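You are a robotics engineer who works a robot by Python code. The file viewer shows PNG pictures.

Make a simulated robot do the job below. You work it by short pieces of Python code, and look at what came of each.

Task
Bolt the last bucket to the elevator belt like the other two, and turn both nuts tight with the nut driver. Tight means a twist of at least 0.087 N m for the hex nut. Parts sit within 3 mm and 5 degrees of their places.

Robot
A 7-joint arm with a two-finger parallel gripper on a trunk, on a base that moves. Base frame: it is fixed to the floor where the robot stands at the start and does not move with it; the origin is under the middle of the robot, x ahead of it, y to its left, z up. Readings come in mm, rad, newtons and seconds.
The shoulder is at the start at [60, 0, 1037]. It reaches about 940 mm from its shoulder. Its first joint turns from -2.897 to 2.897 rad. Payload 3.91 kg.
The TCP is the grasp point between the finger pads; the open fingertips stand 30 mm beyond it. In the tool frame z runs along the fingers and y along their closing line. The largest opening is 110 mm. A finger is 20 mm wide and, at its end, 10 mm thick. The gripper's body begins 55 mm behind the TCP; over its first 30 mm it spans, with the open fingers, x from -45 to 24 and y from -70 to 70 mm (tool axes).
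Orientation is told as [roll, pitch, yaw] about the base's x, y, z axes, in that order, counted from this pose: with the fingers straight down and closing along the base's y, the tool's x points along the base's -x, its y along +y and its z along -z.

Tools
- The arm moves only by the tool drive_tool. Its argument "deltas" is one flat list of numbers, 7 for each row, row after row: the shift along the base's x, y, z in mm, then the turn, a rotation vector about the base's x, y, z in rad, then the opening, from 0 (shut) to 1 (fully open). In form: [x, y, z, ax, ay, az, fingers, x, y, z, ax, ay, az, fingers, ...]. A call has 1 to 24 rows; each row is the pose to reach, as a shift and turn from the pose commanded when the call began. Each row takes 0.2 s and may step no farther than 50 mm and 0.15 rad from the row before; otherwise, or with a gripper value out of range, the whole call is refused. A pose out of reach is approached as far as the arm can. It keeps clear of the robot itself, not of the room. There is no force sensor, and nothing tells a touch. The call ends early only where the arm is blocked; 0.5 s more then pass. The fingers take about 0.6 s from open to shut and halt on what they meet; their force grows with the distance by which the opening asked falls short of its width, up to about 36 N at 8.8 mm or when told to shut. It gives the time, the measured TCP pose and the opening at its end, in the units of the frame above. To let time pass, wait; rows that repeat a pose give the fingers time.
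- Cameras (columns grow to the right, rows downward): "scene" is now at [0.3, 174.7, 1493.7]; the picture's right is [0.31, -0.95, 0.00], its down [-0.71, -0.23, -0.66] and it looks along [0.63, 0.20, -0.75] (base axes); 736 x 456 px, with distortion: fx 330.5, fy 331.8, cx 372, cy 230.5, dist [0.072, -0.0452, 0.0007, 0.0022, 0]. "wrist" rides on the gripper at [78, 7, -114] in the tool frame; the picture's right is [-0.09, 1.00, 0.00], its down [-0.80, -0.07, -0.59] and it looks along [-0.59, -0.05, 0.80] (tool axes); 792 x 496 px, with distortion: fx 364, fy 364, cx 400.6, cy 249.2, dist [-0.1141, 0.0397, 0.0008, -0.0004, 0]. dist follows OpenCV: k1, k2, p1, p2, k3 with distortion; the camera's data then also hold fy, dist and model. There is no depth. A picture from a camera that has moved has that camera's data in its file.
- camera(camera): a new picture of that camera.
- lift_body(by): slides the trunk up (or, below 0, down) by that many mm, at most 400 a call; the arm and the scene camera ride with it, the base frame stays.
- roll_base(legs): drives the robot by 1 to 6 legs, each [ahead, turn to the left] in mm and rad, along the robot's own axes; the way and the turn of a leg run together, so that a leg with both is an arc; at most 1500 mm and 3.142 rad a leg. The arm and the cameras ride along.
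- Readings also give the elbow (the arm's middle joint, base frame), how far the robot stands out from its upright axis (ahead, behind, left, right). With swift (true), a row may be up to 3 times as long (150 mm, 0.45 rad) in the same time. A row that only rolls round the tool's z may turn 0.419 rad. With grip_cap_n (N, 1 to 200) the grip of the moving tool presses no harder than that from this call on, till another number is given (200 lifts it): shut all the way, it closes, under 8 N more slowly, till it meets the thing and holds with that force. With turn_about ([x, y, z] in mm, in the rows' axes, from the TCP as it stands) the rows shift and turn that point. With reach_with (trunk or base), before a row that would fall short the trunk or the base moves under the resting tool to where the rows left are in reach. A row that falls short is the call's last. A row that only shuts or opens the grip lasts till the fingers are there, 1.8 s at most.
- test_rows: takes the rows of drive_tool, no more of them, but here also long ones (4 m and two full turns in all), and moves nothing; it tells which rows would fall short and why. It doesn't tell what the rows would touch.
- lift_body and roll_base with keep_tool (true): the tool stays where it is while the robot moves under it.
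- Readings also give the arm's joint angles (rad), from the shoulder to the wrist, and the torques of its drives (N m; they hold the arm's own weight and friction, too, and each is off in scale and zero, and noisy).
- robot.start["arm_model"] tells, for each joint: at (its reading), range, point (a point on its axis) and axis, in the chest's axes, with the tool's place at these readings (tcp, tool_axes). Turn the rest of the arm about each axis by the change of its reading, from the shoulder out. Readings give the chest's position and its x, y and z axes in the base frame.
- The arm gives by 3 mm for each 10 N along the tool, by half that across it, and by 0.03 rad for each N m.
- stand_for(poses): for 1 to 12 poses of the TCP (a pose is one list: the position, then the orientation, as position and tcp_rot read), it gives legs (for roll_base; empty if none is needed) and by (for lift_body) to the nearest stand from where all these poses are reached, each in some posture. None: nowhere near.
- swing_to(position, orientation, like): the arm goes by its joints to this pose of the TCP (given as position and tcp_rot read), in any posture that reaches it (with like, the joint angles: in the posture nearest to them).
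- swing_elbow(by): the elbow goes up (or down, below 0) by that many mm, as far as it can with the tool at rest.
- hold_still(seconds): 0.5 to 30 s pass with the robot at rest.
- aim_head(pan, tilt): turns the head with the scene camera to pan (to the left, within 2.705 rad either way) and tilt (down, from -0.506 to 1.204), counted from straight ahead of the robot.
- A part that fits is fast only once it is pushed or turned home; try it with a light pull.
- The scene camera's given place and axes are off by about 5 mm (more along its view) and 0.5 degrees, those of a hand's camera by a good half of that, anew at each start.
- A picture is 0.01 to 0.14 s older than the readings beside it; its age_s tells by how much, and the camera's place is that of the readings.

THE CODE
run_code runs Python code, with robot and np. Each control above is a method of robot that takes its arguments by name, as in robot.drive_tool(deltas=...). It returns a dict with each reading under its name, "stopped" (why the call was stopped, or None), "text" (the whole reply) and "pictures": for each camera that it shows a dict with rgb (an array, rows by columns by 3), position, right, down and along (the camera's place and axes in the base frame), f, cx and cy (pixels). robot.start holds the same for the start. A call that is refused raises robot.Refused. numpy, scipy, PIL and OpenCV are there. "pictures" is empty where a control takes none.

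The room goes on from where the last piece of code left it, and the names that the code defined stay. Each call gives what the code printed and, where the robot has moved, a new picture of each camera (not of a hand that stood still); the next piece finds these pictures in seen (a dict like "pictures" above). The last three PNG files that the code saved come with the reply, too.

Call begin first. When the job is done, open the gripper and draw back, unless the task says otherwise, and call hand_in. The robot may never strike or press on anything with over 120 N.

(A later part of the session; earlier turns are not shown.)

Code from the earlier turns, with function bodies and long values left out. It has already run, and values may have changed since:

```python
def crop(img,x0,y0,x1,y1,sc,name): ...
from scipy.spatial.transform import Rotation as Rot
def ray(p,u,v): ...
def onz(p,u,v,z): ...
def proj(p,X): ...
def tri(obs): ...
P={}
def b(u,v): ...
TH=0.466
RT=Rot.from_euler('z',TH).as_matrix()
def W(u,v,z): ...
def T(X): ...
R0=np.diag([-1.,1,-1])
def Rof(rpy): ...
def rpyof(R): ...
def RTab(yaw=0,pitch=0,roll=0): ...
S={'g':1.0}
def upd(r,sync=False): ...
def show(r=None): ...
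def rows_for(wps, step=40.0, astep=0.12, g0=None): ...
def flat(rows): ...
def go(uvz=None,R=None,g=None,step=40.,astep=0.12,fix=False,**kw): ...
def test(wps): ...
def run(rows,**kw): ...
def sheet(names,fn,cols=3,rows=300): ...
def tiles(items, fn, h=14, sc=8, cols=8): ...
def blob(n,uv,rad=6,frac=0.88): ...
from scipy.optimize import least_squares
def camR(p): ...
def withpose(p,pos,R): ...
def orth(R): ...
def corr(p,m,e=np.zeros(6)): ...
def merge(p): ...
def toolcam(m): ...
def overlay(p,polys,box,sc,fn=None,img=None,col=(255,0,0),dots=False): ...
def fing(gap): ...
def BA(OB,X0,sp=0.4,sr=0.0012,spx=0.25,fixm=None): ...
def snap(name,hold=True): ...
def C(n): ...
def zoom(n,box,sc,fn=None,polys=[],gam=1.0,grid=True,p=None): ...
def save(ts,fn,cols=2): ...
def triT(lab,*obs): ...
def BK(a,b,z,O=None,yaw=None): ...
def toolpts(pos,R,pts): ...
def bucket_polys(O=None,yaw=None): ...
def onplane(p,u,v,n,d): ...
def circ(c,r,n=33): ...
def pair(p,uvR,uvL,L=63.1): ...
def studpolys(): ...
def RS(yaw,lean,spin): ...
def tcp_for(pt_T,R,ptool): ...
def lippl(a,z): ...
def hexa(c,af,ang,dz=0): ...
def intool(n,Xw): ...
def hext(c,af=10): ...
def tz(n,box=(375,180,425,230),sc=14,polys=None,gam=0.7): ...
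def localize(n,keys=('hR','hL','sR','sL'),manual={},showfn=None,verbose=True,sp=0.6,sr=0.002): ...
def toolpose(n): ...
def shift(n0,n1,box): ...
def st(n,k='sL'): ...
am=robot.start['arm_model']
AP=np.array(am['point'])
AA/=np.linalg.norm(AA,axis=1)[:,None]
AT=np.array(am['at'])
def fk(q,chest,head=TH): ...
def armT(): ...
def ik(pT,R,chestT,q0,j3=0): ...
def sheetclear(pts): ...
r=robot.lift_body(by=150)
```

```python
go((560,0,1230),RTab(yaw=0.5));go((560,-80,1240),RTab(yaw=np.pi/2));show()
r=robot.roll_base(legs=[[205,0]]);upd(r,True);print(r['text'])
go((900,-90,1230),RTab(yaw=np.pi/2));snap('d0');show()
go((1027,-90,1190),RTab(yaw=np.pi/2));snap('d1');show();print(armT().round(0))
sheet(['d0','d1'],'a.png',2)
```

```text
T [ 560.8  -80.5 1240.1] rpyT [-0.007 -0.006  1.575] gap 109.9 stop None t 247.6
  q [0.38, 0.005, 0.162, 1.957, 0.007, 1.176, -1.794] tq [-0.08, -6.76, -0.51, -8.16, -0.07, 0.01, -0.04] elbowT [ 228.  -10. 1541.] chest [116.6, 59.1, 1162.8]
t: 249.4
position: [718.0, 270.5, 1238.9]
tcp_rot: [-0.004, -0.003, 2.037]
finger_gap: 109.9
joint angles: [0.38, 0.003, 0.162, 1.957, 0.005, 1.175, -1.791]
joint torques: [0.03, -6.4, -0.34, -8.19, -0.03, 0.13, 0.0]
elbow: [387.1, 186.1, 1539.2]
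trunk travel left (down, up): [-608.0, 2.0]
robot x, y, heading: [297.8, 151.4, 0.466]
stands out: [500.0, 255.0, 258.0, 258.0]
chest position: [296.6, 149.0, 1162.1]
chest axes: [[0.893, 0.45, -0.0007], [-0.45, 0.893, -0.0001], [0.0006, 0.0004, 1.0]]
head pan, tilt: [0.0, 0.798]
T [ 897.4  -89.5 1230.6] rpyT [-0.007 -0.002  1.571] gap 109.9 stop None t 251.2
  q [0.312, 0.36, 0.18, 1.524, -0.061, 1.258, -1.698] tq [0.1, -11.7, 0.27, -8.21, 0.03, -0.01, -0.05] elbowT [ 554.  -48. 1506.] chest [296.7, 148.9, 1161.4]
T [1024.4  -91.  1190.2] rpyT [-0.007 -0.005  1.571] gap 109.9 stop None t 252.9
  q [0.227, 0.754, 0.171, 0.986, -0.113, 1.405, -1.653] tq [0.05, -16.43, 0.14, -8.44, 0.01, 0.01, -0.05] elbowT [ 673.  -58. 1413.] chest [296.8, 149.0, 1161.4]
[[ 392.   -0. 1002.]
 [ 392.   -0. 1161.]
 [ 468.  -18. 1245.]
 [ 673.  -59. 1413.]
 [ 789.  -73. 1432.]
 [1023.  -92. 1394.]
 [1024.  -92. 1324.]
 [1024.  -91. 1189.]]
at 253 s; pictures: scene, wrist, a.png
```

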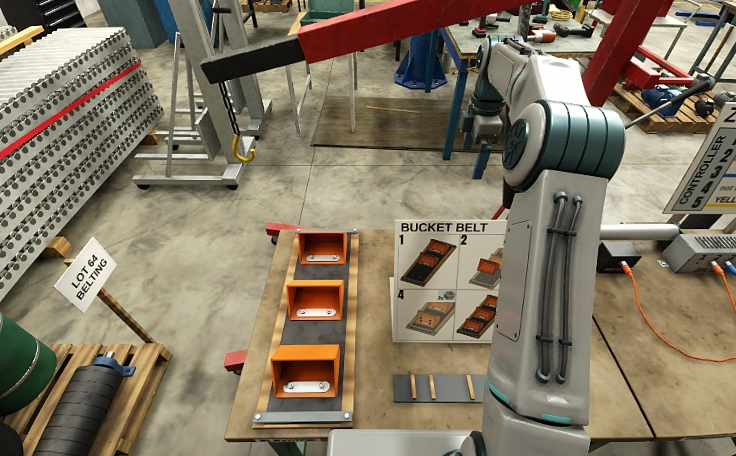

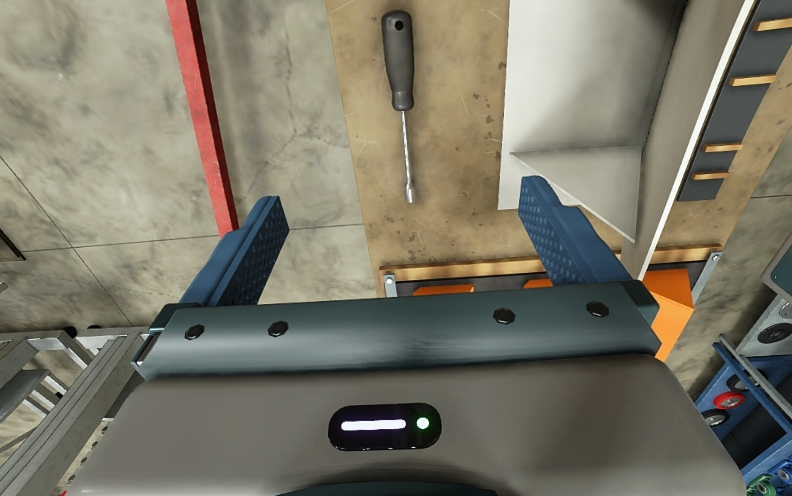

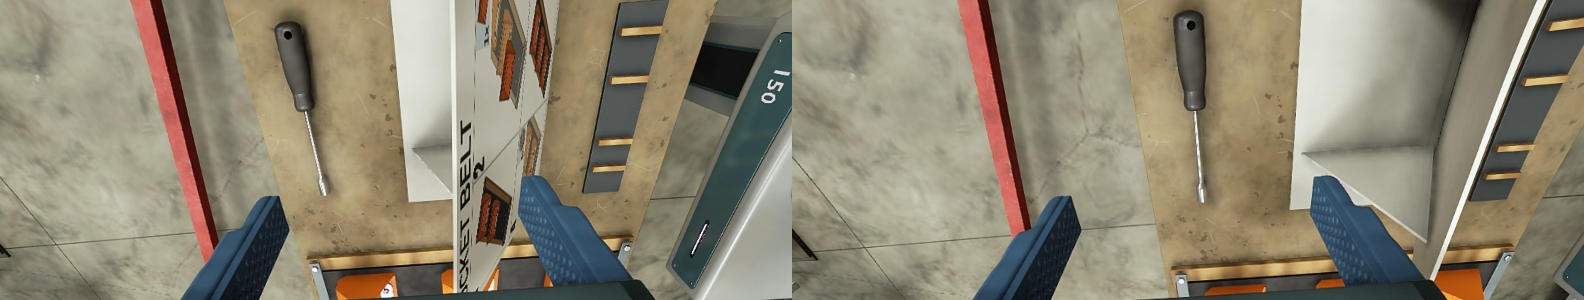

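```python
def line_v(obs):
    A=[];b=[]
    for n,u,v in obs:
        o,d=ray(C(n),u,v);o=T(o)[[0,2]];d=T(d)[[0,2]];nn=np.array([d[1],-d[0]]);nn/=np.linalg.norm(nn);A.append(nn);b.append(nn@o)
    return np.linalg.lstsq(np.array(A),np.array(b),rcond=None)[0]
print('sheet top',line_v([('d0',455,100),('d1',716,100)]))
a=triT('hole',('d0',290,36),('d1',399,25));triT('tip',('d0',325,195),('d1',411,203));triT('neck',('d0',306,111),('d1',403,110))
go((1027,-90,1060),step=30,fix=True);snap('d2');print(sheetclear(armT()))
go((1027,-100,980),step=20,g=0.55);snap('d3');print(sheetclear(armT()));show()
save([zoom('d2',(340,0,460,260),4,gam=0.7),zoom('d3',(340,40,460,300),4,gam=0.7)],'a.png')
```

```text
sheet top [ 863.839 1126.133]
hole [1023.8 -142.6  879.4] [0.93, 0.93]
tip [1027.4   72.2  872. ] [0.65, 0.65]
neck [1027.7  -51.9  868.9] [0.36, 0.36]
[314. 254. 199. 158.]
[272. 199. 142. 160.]
T [1028.3 -100.   979.4] rpyT [0.009 0.003 1.576] gap 69.4 stop None t 257.6
  q [0.237, 0.969, 0.152, 1.197, -0.155, 0.993, -1.637] tq [0.18, -17.78, 0.32, -7.44, -0.04, 0.01, -0.03] elbowT [ 717.  -77. 1347.] chest [297.0, 149.0, 1161.4]
at 258 s; pictures: scene, wrist, a.png
```

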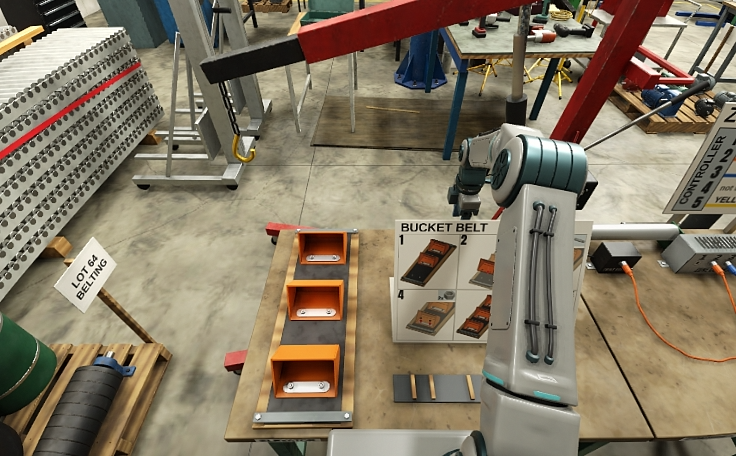

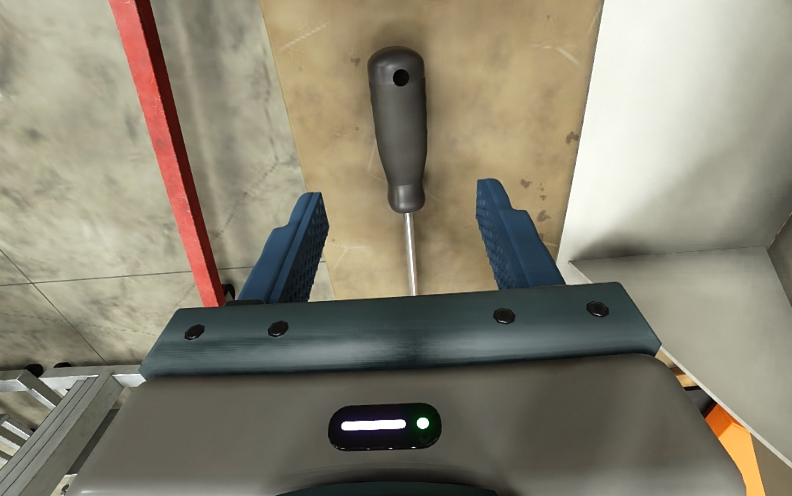

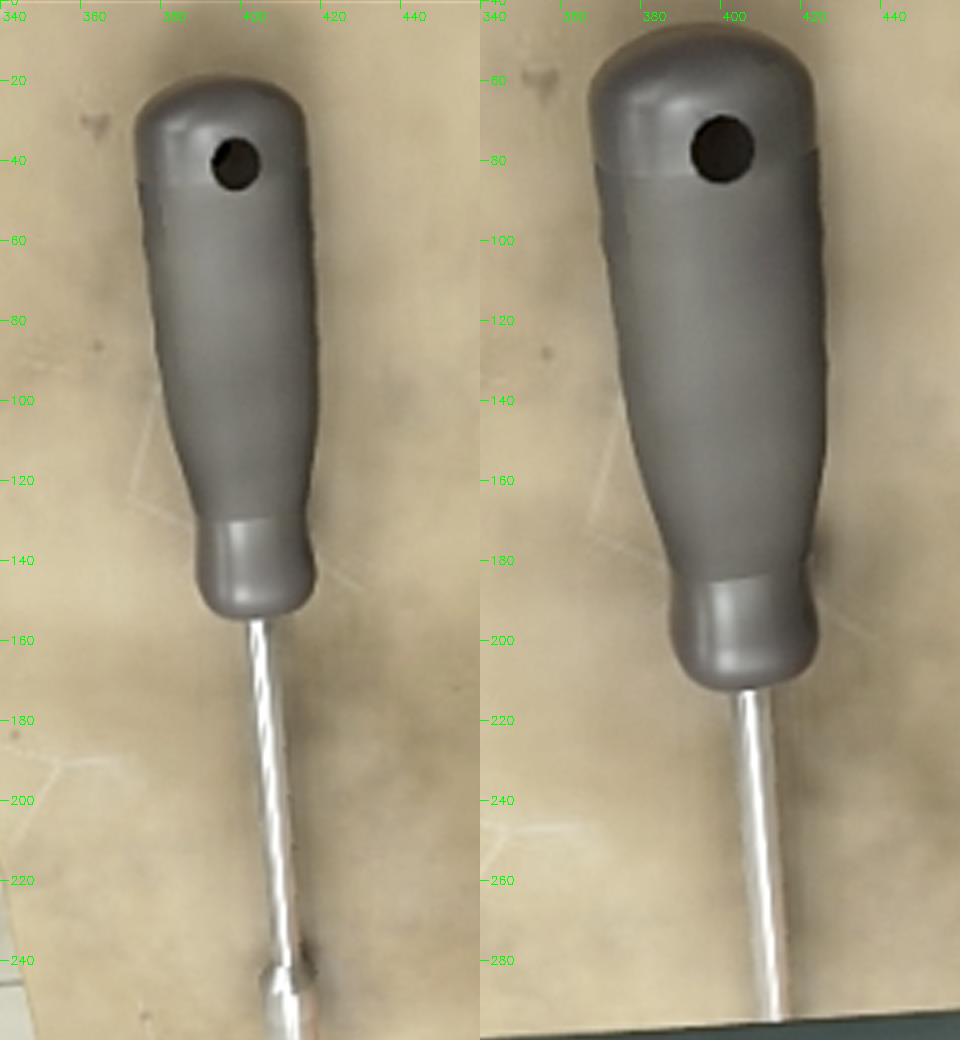

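```python
q5=[-0.197, 0.675, 0.443, 1.609, 0.021, 1.768, 0.372]
pts,_=fk(q5,np.array([116.5,59.3,1162.8]),0.465)
ax=pts[5]-pts[4];ax/=np.linalg.norm(ax)
j4=np.cross(pts[3]-pts[1],pts[5]-pts[3]);j4/=np.linalg.norm(j4);dn=np.cross(ax,j4);dn*=-np.sign(dn[2])
if T(j4)[1]<0: j4=-j4
pl=[pts[3:]]+[np.array([pts[4]+dn*d+j4*35,pts[5]+dn*d+j4*35]) for d in (40,60,80)]
overlay(P['s4'],pl,(270,80,440,240),8,'a.png')
for n in ('d2','d3'):
    p=C(n)
    if n=='d2': L=[(374,35,416.5,33),(377,70,419,67),(381,100,419.5,97),(389.5,130,416.5,129),(389,143,419,142)]
    else: L=[(367.3,70,424,66),(372,110,426,106),(376,140,427,136),(387.5,185,421.5,183),(387.5,198,424.5,196)]
    for a,b_,c,d in L:
        l,r_=onz(p,a,b_,875),onz(p,c,d,875);print(n,T((l+r_)/2).round(1),np.linalg.norm(l-r_).round(1))
triT('hole',('d0',290,36),('d1',399,25),('d2',399,41),('d3',400.5,77))
triT('neck top',('d0',306,111),('d1',403,110),('d2',404,155),('d3',407,212.5))
```

```text
d2 [1026.6 -147.5  875. ] 31.4
d2 [1026.8 -123.2  875. ] 32.4
d2 [1027.2 -100.3  875. ] 30.9
d2 [1027.1  -74.8  875. ] 22.6
d2 [1027.2  -63.4  875. ] 25.6
d3 [1025.5 -146.3  875. ] 32.0
d3 [1025.6 -123.8  875. ] 32.2
d3 [1025.7 -105.2  875. ] 31.8
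d3 [1026.4  -73.6  875. ] 22.7
d3 [1026.1  -63.7  875. ] 25.3
hole [1023.7 -142.7  880.6] [0.89, 1.0, 0.63, 0.69]
neck top [1026.9  -53.   875.9] [1.2, 1.22, 1.3, 1.1]
at 258 s; pictures: a.png
```

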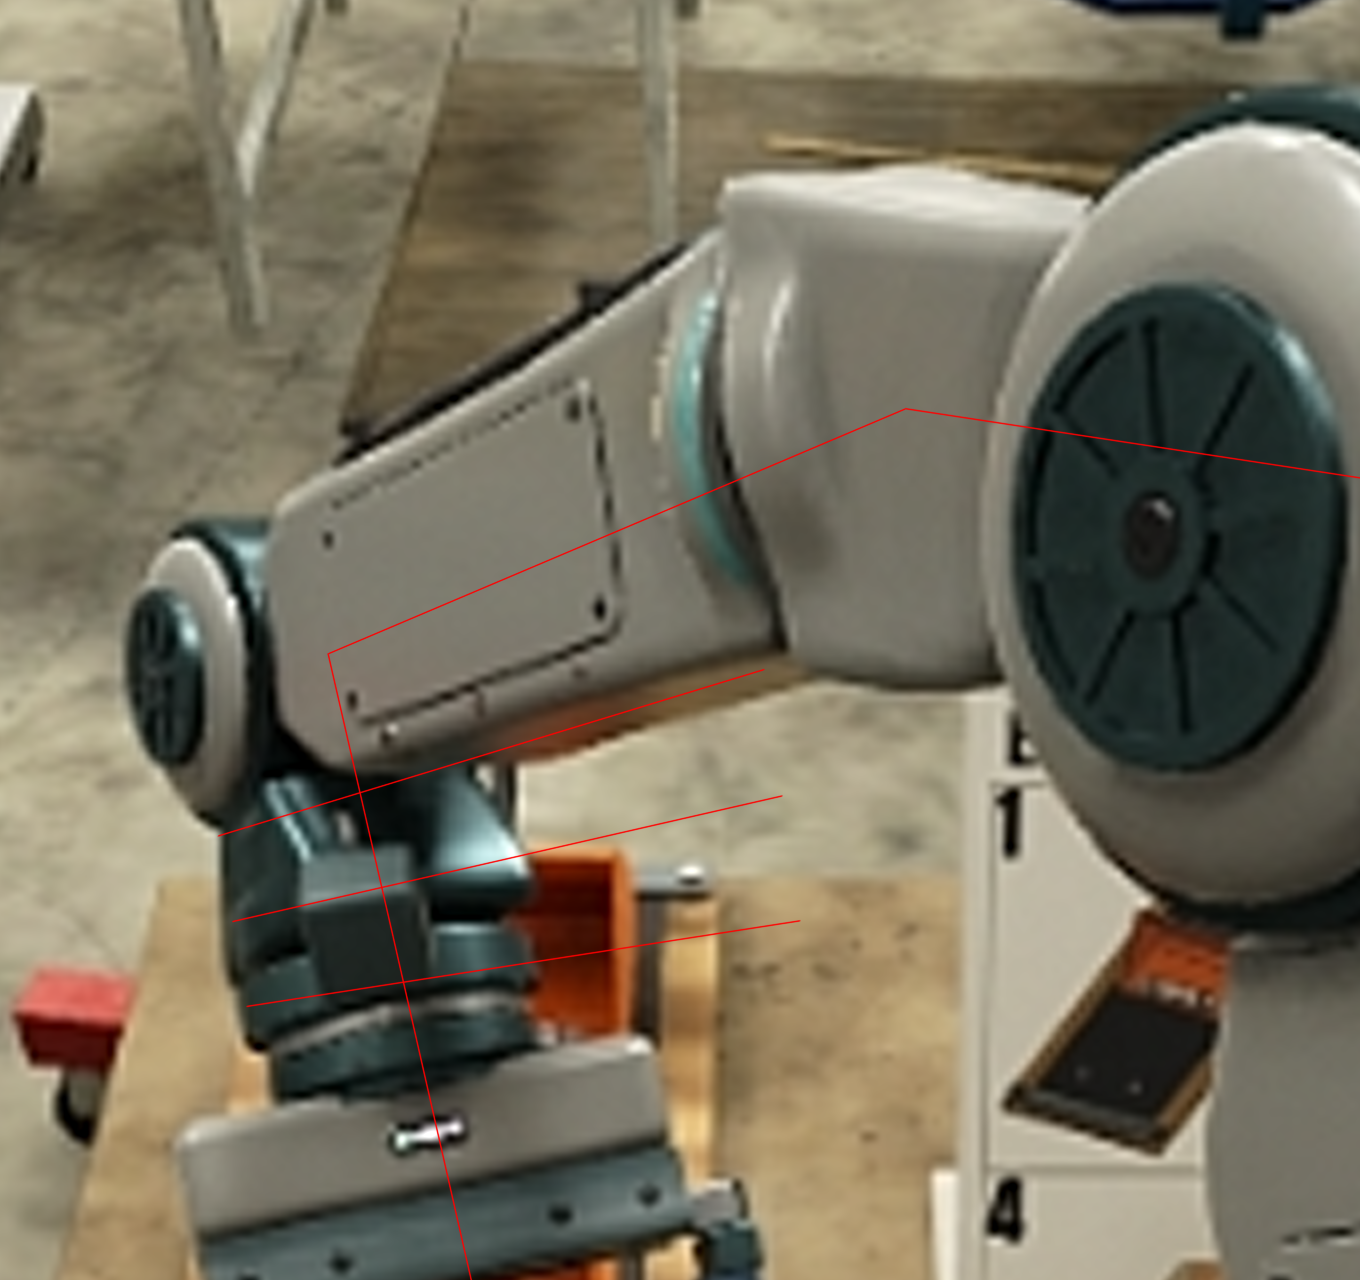

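```python
go((1085,-90,960),RS(0,-0.25,np.pi/2),step=20,g=1.0);snap('d4');print(sheetclear(armT()));show()
go((1027,-60,1030),RTab(yaw=np.pi/2),step=25)
go((985,-20,1010),RTab(yaw=np.pi/2),step=25);snap('d5');print(sheetclear(armT()))
go((1027,20,980),RTab(yaw=np.pi/2),step=25);snap('d6');print(sheetclear(armT()))
sheet(['d4','d5','d6'],'a.png',2)
```

```text
STOPPED/SHORT t: 259.1
position: [1001.9, 403.1, 963.6]
tcp_rot: [0.21, 0.002, 2.039]
finger_gap: 109.9
joint angles: [0.145, 1.421, 0.138, 0.309, -0.162, 1.623, -1.674]
joint torques: [0.04, -20.0, -0.52, -8.42, -0.06, 0.29, -0.09]
elbow: [710.2, 298.8, 1179.7]
out of reach, approached as far as the arm can: row 4 (row 4: the arm is stretched; short by 11.0 mm and 0.035 rad)
joints allow a turn about the tool's z of: [4.712, -1.396]
trunk travel left (down, up): [-608.0, 2.0]
robot x, y, heading: [297.9, 151.5, 0.466]
stands out: [838.0, 255.0, 258.0, 258.0]
chest position: [297.1, 149.0, 1162.2]
chest axes: [[0.893, 0.4501, -0.0005], [-0.4501, 0.893, 0.0], [0.0005, 0.0002, 1.0]]
head pan, tilt: [0.0, 0.798]
[119.  79.  84. 234.]
T [1077.1  -91.2  965.4] rpyT [0.21  0.002 1.573] gap 109.9 stop None t 259.6
  q [0.145, 1.417, 0.138, 0.316, -0.162, 1.621, -1.674] tq [0.44, -19.93, -0.41, -7.58, -0.06, 0.2, 0.0] elbowT [ 766.  -50. 1182.] chest [296.7, 148.9, 1162.3]
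[334. 253. 146. 115.]
[279. 205. 144. 157.]
at 264 s; pictures: scene, wrist, a.png
```

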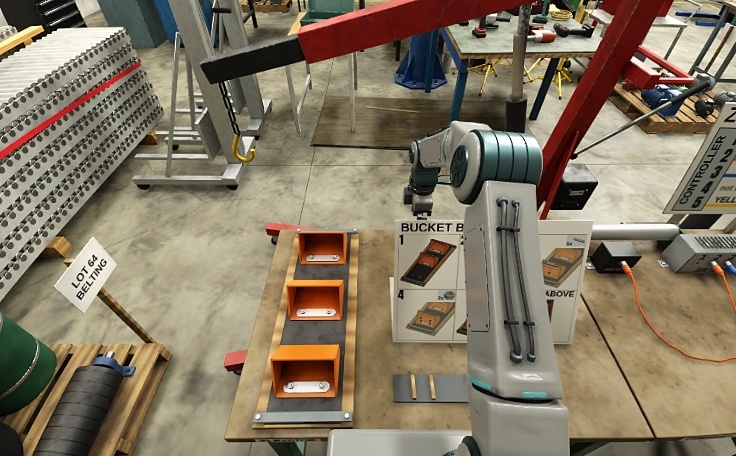

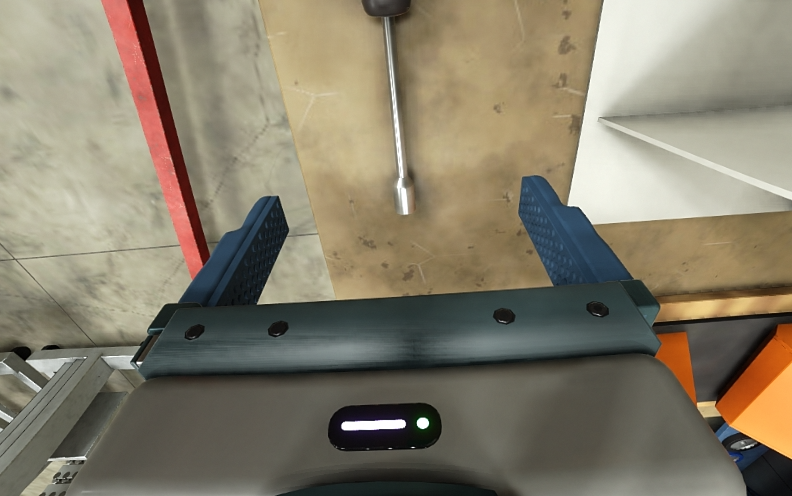

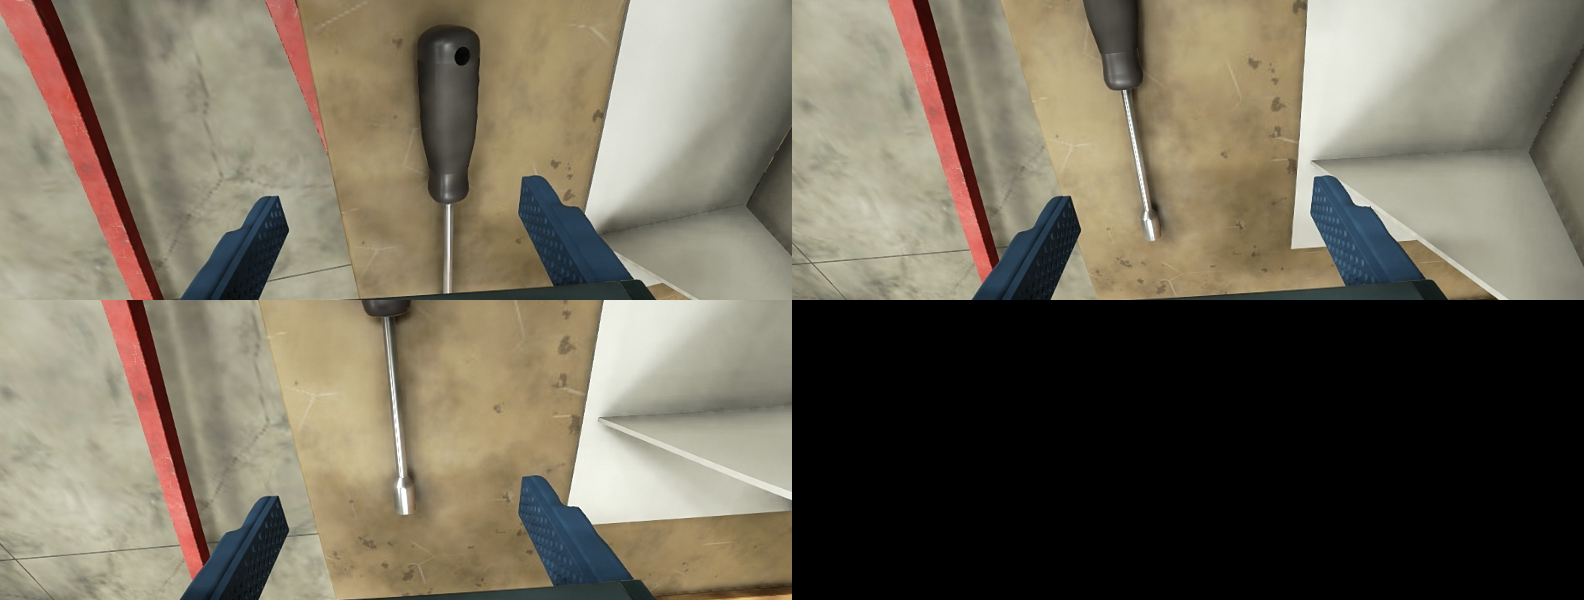

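```python
for n,uv in [('d1',(511,152)),('d3',(569,261)),('d4',(595,234)),('d5',(520,161)),('d6',(599,119))]: print('gusset end',n,T(onz(C(n),*uv,865)).round(1))
P['s5']=seen['scene']
print('sheet top-left now',proj(P['s5'],W(864,98,1126)))
triT('hole',('d3',400.5,77),('d4',462,55.5))
print('handle axis',line_v([('d3',399,108),('d4',449.5,90)]),'neck',line_v([('d3',406,197),('d4',448,187),('d5',330.5,76)]),'shaft',line_v([('d3',409,240),('d4',448,230),('d5',337,105),('d6',389,40)]),'socket',line_v([('d5',358,228),('d6',405,200),('d0',323,188)]))
save([zoom('d4',(390,10,510,230),5,gam=0.7),zoom('d6',(375,160,435,230),14,gam=0.9)],'a.png')
for uv in [(395.5,200),(414,199),(398,214),(413,213),(403,177),(394,120),(401.5,120),(387,17)]: print(uv,T(onz(C('d6'),*uv,871)))
```

```text
gusset end d1 [894.6  12.3 865. ]
gusset end d3 [896.2  11.7 865. ]
gusset end d4 [893.2   9.8 865. ]
gusset end d5 [894.9  13.2 865. ]
gusset end d6 [896.3  15.2 865. ]
sheet top-left now [[395.829 216.802]]
hole [1023.1 -143.6  887.4] [0.18, 0.18]
handle axis [1025.63   873.436] neck [1026.372  869.124] shaft [1026.602  867.087] socket [1026.303  875.31 ]
(395.5, 200) [1033.363   60.976  871.   ]
(414, 199) [1020.357   61.334  871.   ]
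(398, 214) [1032.691   72.548  871.   ]
(413, 213) [1021.861   72.672  871.   ]
(403, 177) [1026.588   43.834  871.   ]
(394, 120) [1028.778    4.767  871.   ]
(401.5, 120) [1024.162    5.183  871.   ]
(387, 17) [1026.907  -52.018  871.   ]
at 264 s; pictures: a.png
```

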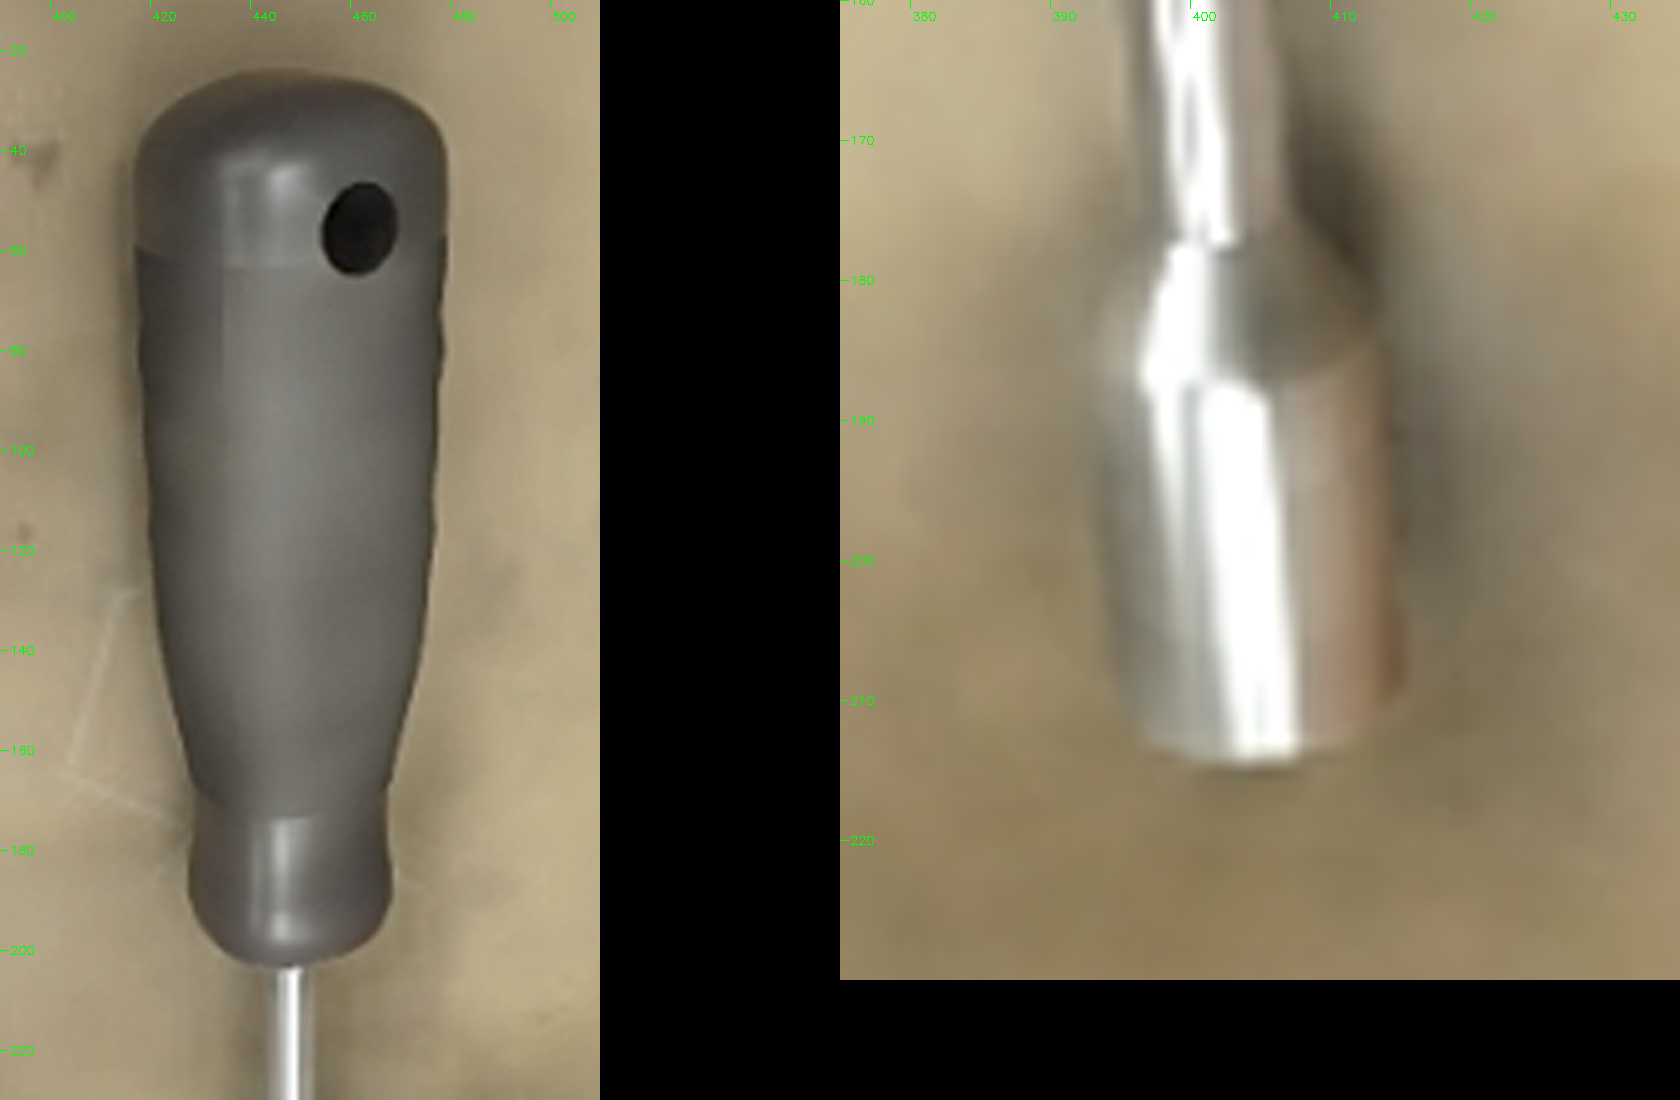

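```python
def sheetclear(pts):
    out=[]
    for a,b_ in [(1,3),(3,4),(4,5),(5,7)]:
        s_=np.linspace(0,1,40)[:,None];L=pts[a]*(1-s_)+pts[b_]*s_
        sh=np.array([720,861])+np.linspace(0,1,40)[:,None]*np.array([146,266])
        out.append(np.min(np.linalg.norm(L[:,None,[0,2]]-sh[None],axis=2)))
    return np.round(out)
go((1026,-108,970),g=0.5,step=25)
go((1026,-108,925),step=12,fix=True);print(sheetclear(armT()));snap('d7');show()
l,r_=onz(C('d7'),372,150,876),onz(C('d7'),428,146,876)
zoom('d7',(320,60,480,300),4,'a.png',gam=0.7,polys=[np.array([W(1025.8+s*16,v,876) for v in (-150,-100)]) for s in (1,-1)])
```

```text
[237. 155. 102. 159.]
T [1026.  -106.7  925. ] rpyT [-0.004 -0.002  1.575] gap 55.0 stop None t 268.2
  q [0.26, 1.047, 0.166, 1.213, -0.183, 0.892, -1.637] tq [0.2, -17.72, 0.19, -7.42, -0.01, 0.04, -0.01] elbowT [ 730.  -85. 1319.] chest [296.3, 148.7, 1162.5]
at 268 s; pictures: scene, wrist, a.png
```

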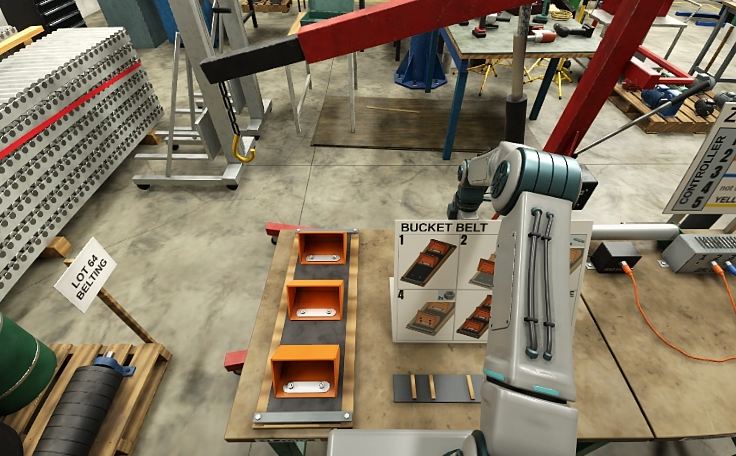

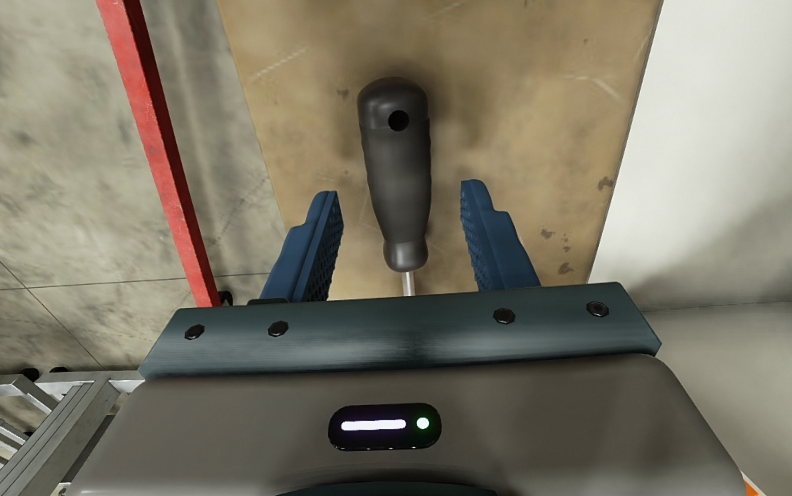

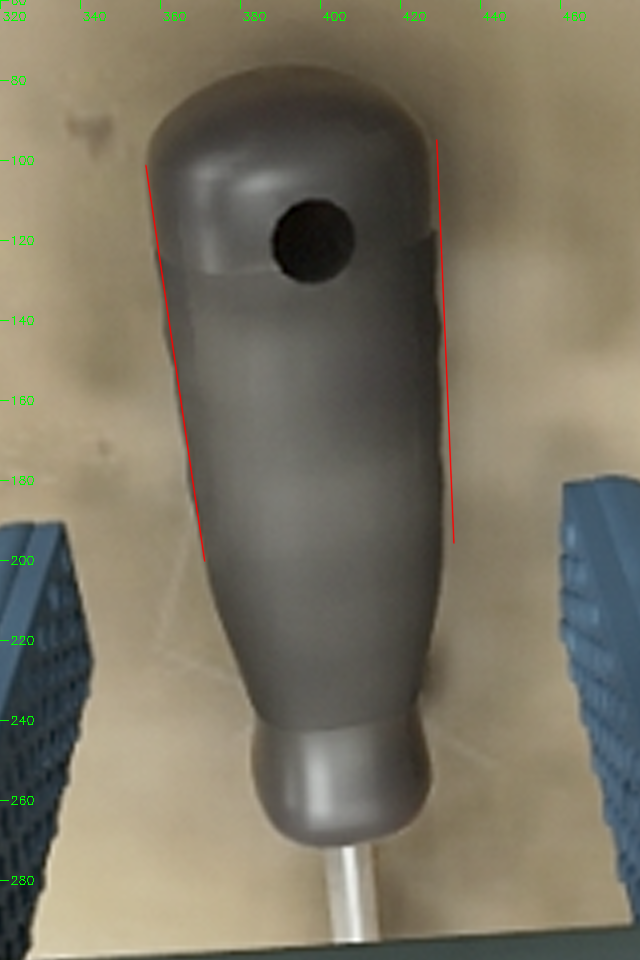

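```python
DG=np.array([1026.3,-110,896.])
go(DG,step=8);print(sheetclear(armT()));snap('d8');show()
go(g=0,grip_cap_n=200);snap('d9');show()
go(DG+[0,0,30],step=6);snap('d10');show()
save([zoom(n,(330,90,470,300),4,gam=0.7) for n in ('d8','d9','d10')],'a.png',3)
```

```text
[217. 131.  85. 161.]
T [1025.1 -108.4  896. ] rpyT [-0.004 -0.002  1.575] gap 55.0 stop None t 269.8
  q [0.26, 1.1, 0.162, 1.197, -0.188, 0.855, -1.637] tq [-0.04, -17.76, 0.44, -7.06, 0.01, 0.04, -0.03] elbowT [ 739.  -86. 1301.] chest [296.3, 148.7, 1162.5]
T [1024.9 -108.3  895.7] rpyT [-0.004 -0.004  1.575] gap 32.6 stop None t 271.3
  q [0.26, 1.1, 0.162, 1.197, -0.188, 0.855, -1.637] tq [0.25, -17.9, 0.38, -7.21, -0.05, -0.01, -0.04] elbowT [ 739.  -86. 1301.] chest [296.2, 148.6, 1162.5]
T [1025.9 -109.4  926.2] rpyT [-0.004  0.     1.575] gap 32.6 stop None t 273.2
  q [0.264, 1.045, 0.168, 1.213, -0.187, 0.894, -1.635] tq [0.1, -18.05, 0.6, -7.7, 0.04, 0.05, -0.05] elbowT [ 728.  -84. 1320.] chest [296.4, 148.7, 1162.5]
at 273 s; pictures: scene, wrist, a.png
```

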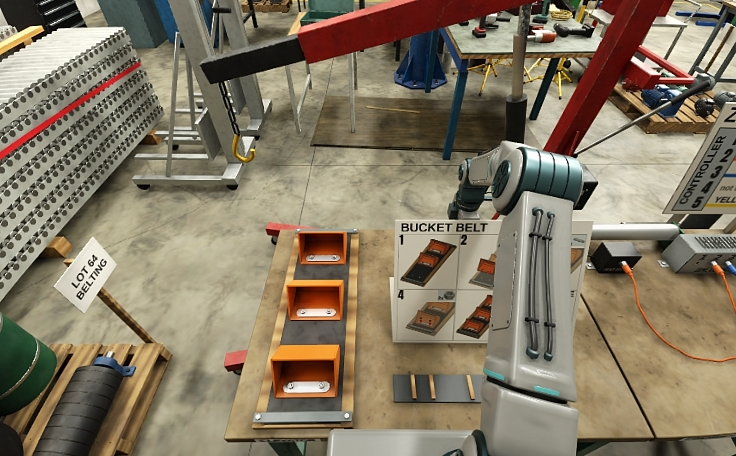

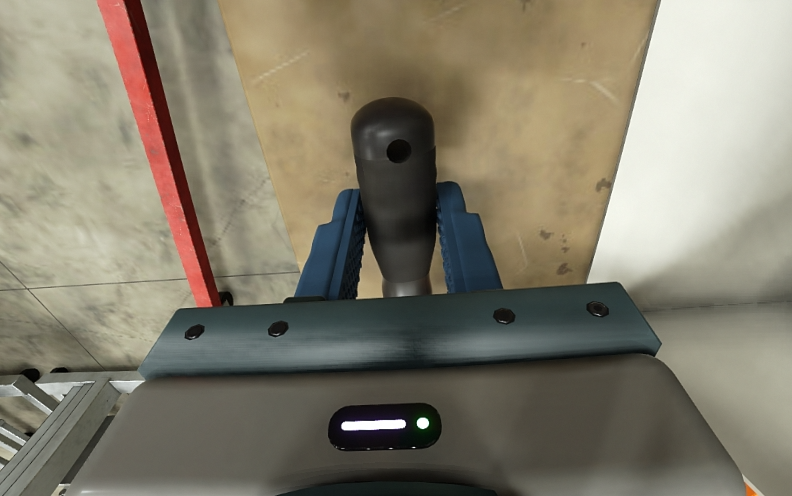

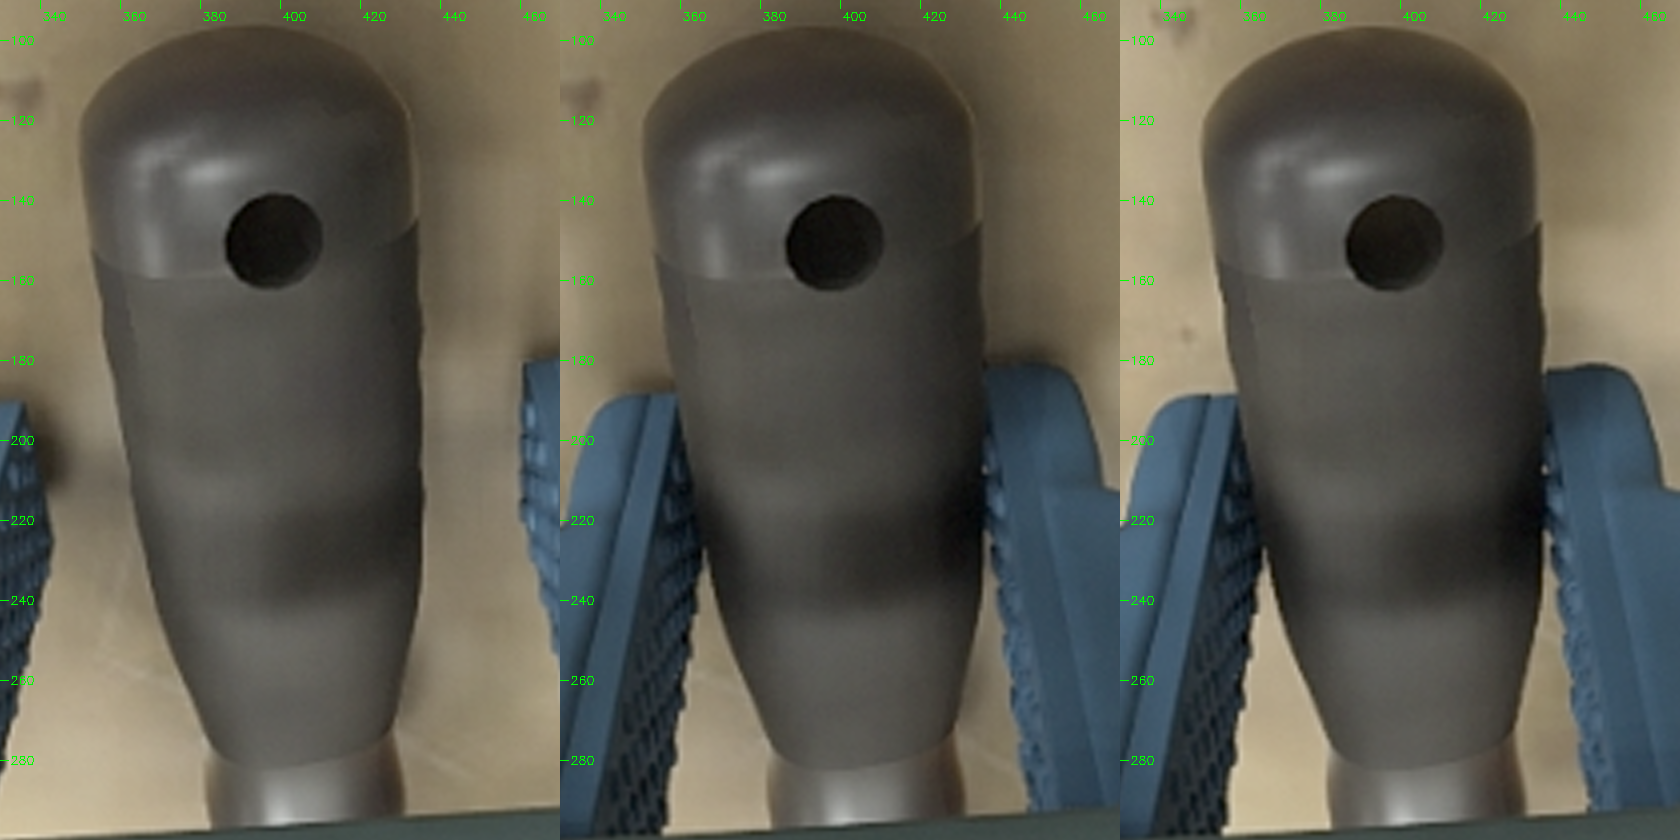

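```python
go((1026,-110,1050),step=20);go((1010,-110,1200),step=25);print(sheetclear(armT()))
go((780,-60,1220),step=30);show()
r=robot.roll_base(legs=[[-350,0]]);upd(r,True);print(r['text'])
go((480,140,1200),RTab(),step=30)
r=robot.lift_body(by=-150);upd(r,True);show()
go((561,140,990),RTab(),fix=True);snap('e1');show();localize('e1',keys=('hR','hL'),sp=3,sr=0.004)
```

```text
[358. 331. 299. 161.]
T [ 779.6  -59.1 1220.5] rpyT [-0.006  0.     1.575] gap 32.6 stop None t 278.9
  q [0.356, 0.054, 0.211, 1.958, -0.012, 1.126, -1.714] tq [0.59, -7.4, -0.63, -8.59, 0.08, 0.18, -0.07] elbowT [ 448.  -13. 1538.] chest [296.6, 148.8, 1162.6]
t: 281.2
position: [413.4, 139.5, 1220.3]
tcp_rot: [-0.002, 0.002, 2.037]
finger_gap: 32.6
joint angles: [0.354, 0.056, 0.211, 1.957, -0.014, 1.127, -1.714]
joint torques: [0.06, -7.57, -0.66, -8.85, 0.0, 0.17, -0.03]
elbow: [93.8, 32.5, 1540.0]
trunk travel left (down, up): [-608.0, 2.0]
robot x, y, heading: [-14.3, -10.4, 0.463]
stands out: [504.0, 255.0, 258.0, 258.0]
chest position: [-14.9, -7.9, 1162.5]
chest axes: [[0.8948, 0.4464, -0.0007], [-0.4464, 0.8948, -0.0001], [0.0006, 0.0003, 1.0]]
head pan, tilt: [0.0, 0.798]
T [ 479.4  140.1 1050.2] rpyT [0.002 0.    0.004] gap 32.6 stop None t 286.9
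  q [-0.075, 0.243, 0.283, 1.785, -0.072, 1.122, 0.374] tq [0.06, -9.87, -0.02, -8.34, -0.07, -0.01, 0.0] elbowT [ 170.   21. 1369.] chest [-13.3, -7.3, 1013.1]
T [560.  139.7 989.2] rpyT [-0.009  0.001  0.003] gap 32.6 stop None t 289.1
  q [-0.094, 0.497, 0.244, 1.592, -0.14, 1.072, 0.37] tq [0.36, -13.39, 0.45, -8.53, -0.06, 0.03, -0.04] elbowT [ 257.   27. 1332.] chest [-13.3, -7.3, 1013.1]
e1 used {'hR': [0.01, 0.0], 'hL': [-0.0, -0.0]} e [-0.871  1.827  0.21   0.001  0.     0.   ]
at 289 s; pictures: scene, wrist
```

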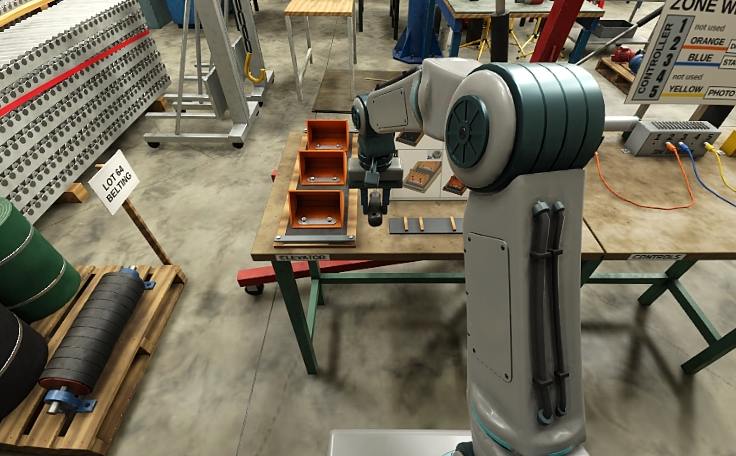

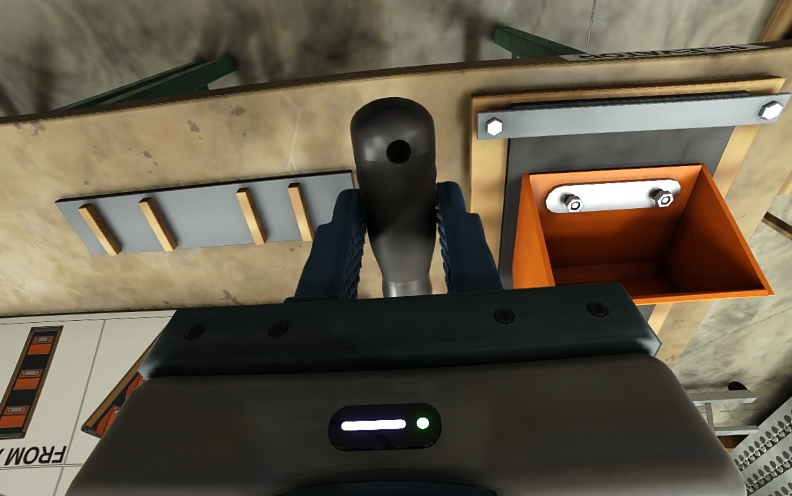

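```python
p=C('e1')
for n,uv,z in [('rack end',(352,173),864),('board',(470,97),874),('board',(472,200),874),('bar',(477,113),880),('edge',(400,75),861),('edge',(450,70),861),('edge',(300,87),861)]: print(n,T(onz(p,*uv,z)).round(1))
PL=np.array([561,139,896.])
go(PL+[0,0,20],step=15);go(PL+[0,0,3],step=5);snap('e2');show()
for dz in (1.5,0,-1.2):
    go(PL+[0,0,dz]);upd(robot.hold_still(seconds=0.5));show()
    if S['r']['joint torques'][3]>-6.8: break
snap('e3')
```

```text
rack end [585.2 103.8 864. ]
board [536.2 185.9 874. ]
board [608.6 188.5 874. ]
bar [544.6 189.4 880. ]
edge [522.5 143.9 861. ]
edge [521.9 175.2 861. ]
edge [523.6  79.2 861. ]
T [560.4 139.7 897.1] rpyT [-0.009  0.001  0.003] gap 32.6 stop None t 292.1
  q [-0.113, 0.614, 0.215, 1.684, -0.173, 0.862, 0.396] tq [0.06, -13.75, 0.36, -7.22, -0.04, 0.02, 0.01] elbowT [ 291.   37. 1305.] chest [-13.3, -7.3, 1013.1]
T [558.8 138.8 895.4] rpyT [-0.004 -0.002  0.006] gap 32.6 stop None t 293.1
  q [-0.113, 0.614, 0.215, 1.689, -0.173, 0.857, 0.394] tq [0.51, -13.6, 0.46, -6.53, 0.14, 0.36, -0.02] elbowT [ 289.   35. 1305.] chest [-13.3, -7.3, 1013.1]
at 294 s; pictures: scene, wrist
```

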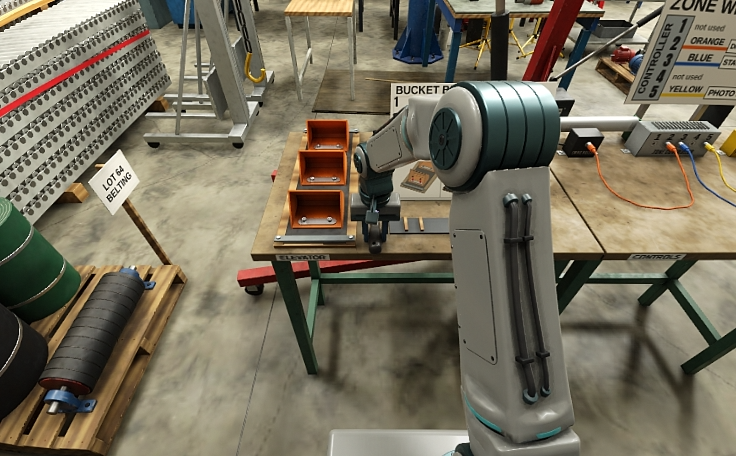

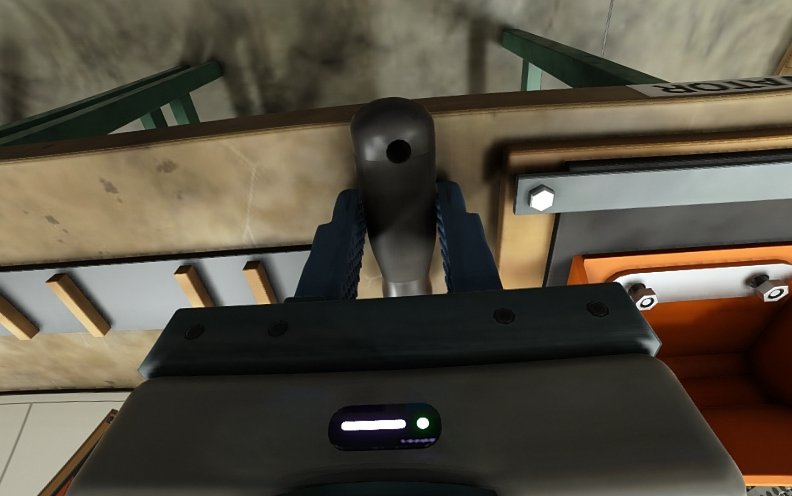

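```python
go(g=36.5/110);snap('e4');go(g=42/110);robot.hold_still(seconds=1);snap('e5');show()
go(T(S['cp'])+[0,0,45],step=10);snap('e6')
go((575,139,1010),g=1.0);snap('e7');localize('e7',keys=('hR','hL'),sp=3,sr=0.004);show()
save([zoom(n,(330,60,470,300),4,gam=0.7) for n in ('e4','e5','e6')],'a.png',3)
```

```text
T [559.1 139.2 894.9] rpyT [-0.007 -0.001  0.005] gap 41.6 stop None t 297.1
  q [-0.113, 0.616, 0.215, 1.688, -0.173, 0.857, 0.396] tq [0.17, -13.64, 0.48, -6.91, 0.04, 0.12, -0.05] elbowT [ 292.   37. 1300.] chest [-13.3, -7.3, 1013.1]
e7 used {'hR': [0.01, 0.0], 'hL': [-0.0, -0.0]} e [-0.34   0.87  -0.103  0.     0.     0.   ]
T [ 574.1  139.9 1009. ] rpyT [-0.007 -0.003  0.005] gap 109.9 stop None t 300.3
  q [-0.101, 0.511, 0.23, 1.508, -0.133, 1.138, 0.353] tq [0.17, -12.87, 0.22, -7.82, 0.0, 0.04, -0.06] elbowT [ 261.   30. 1328.] chest [-13.3, -7.3, 1013.1]
at 300 s; pictures: scene, wrist, a.png
```

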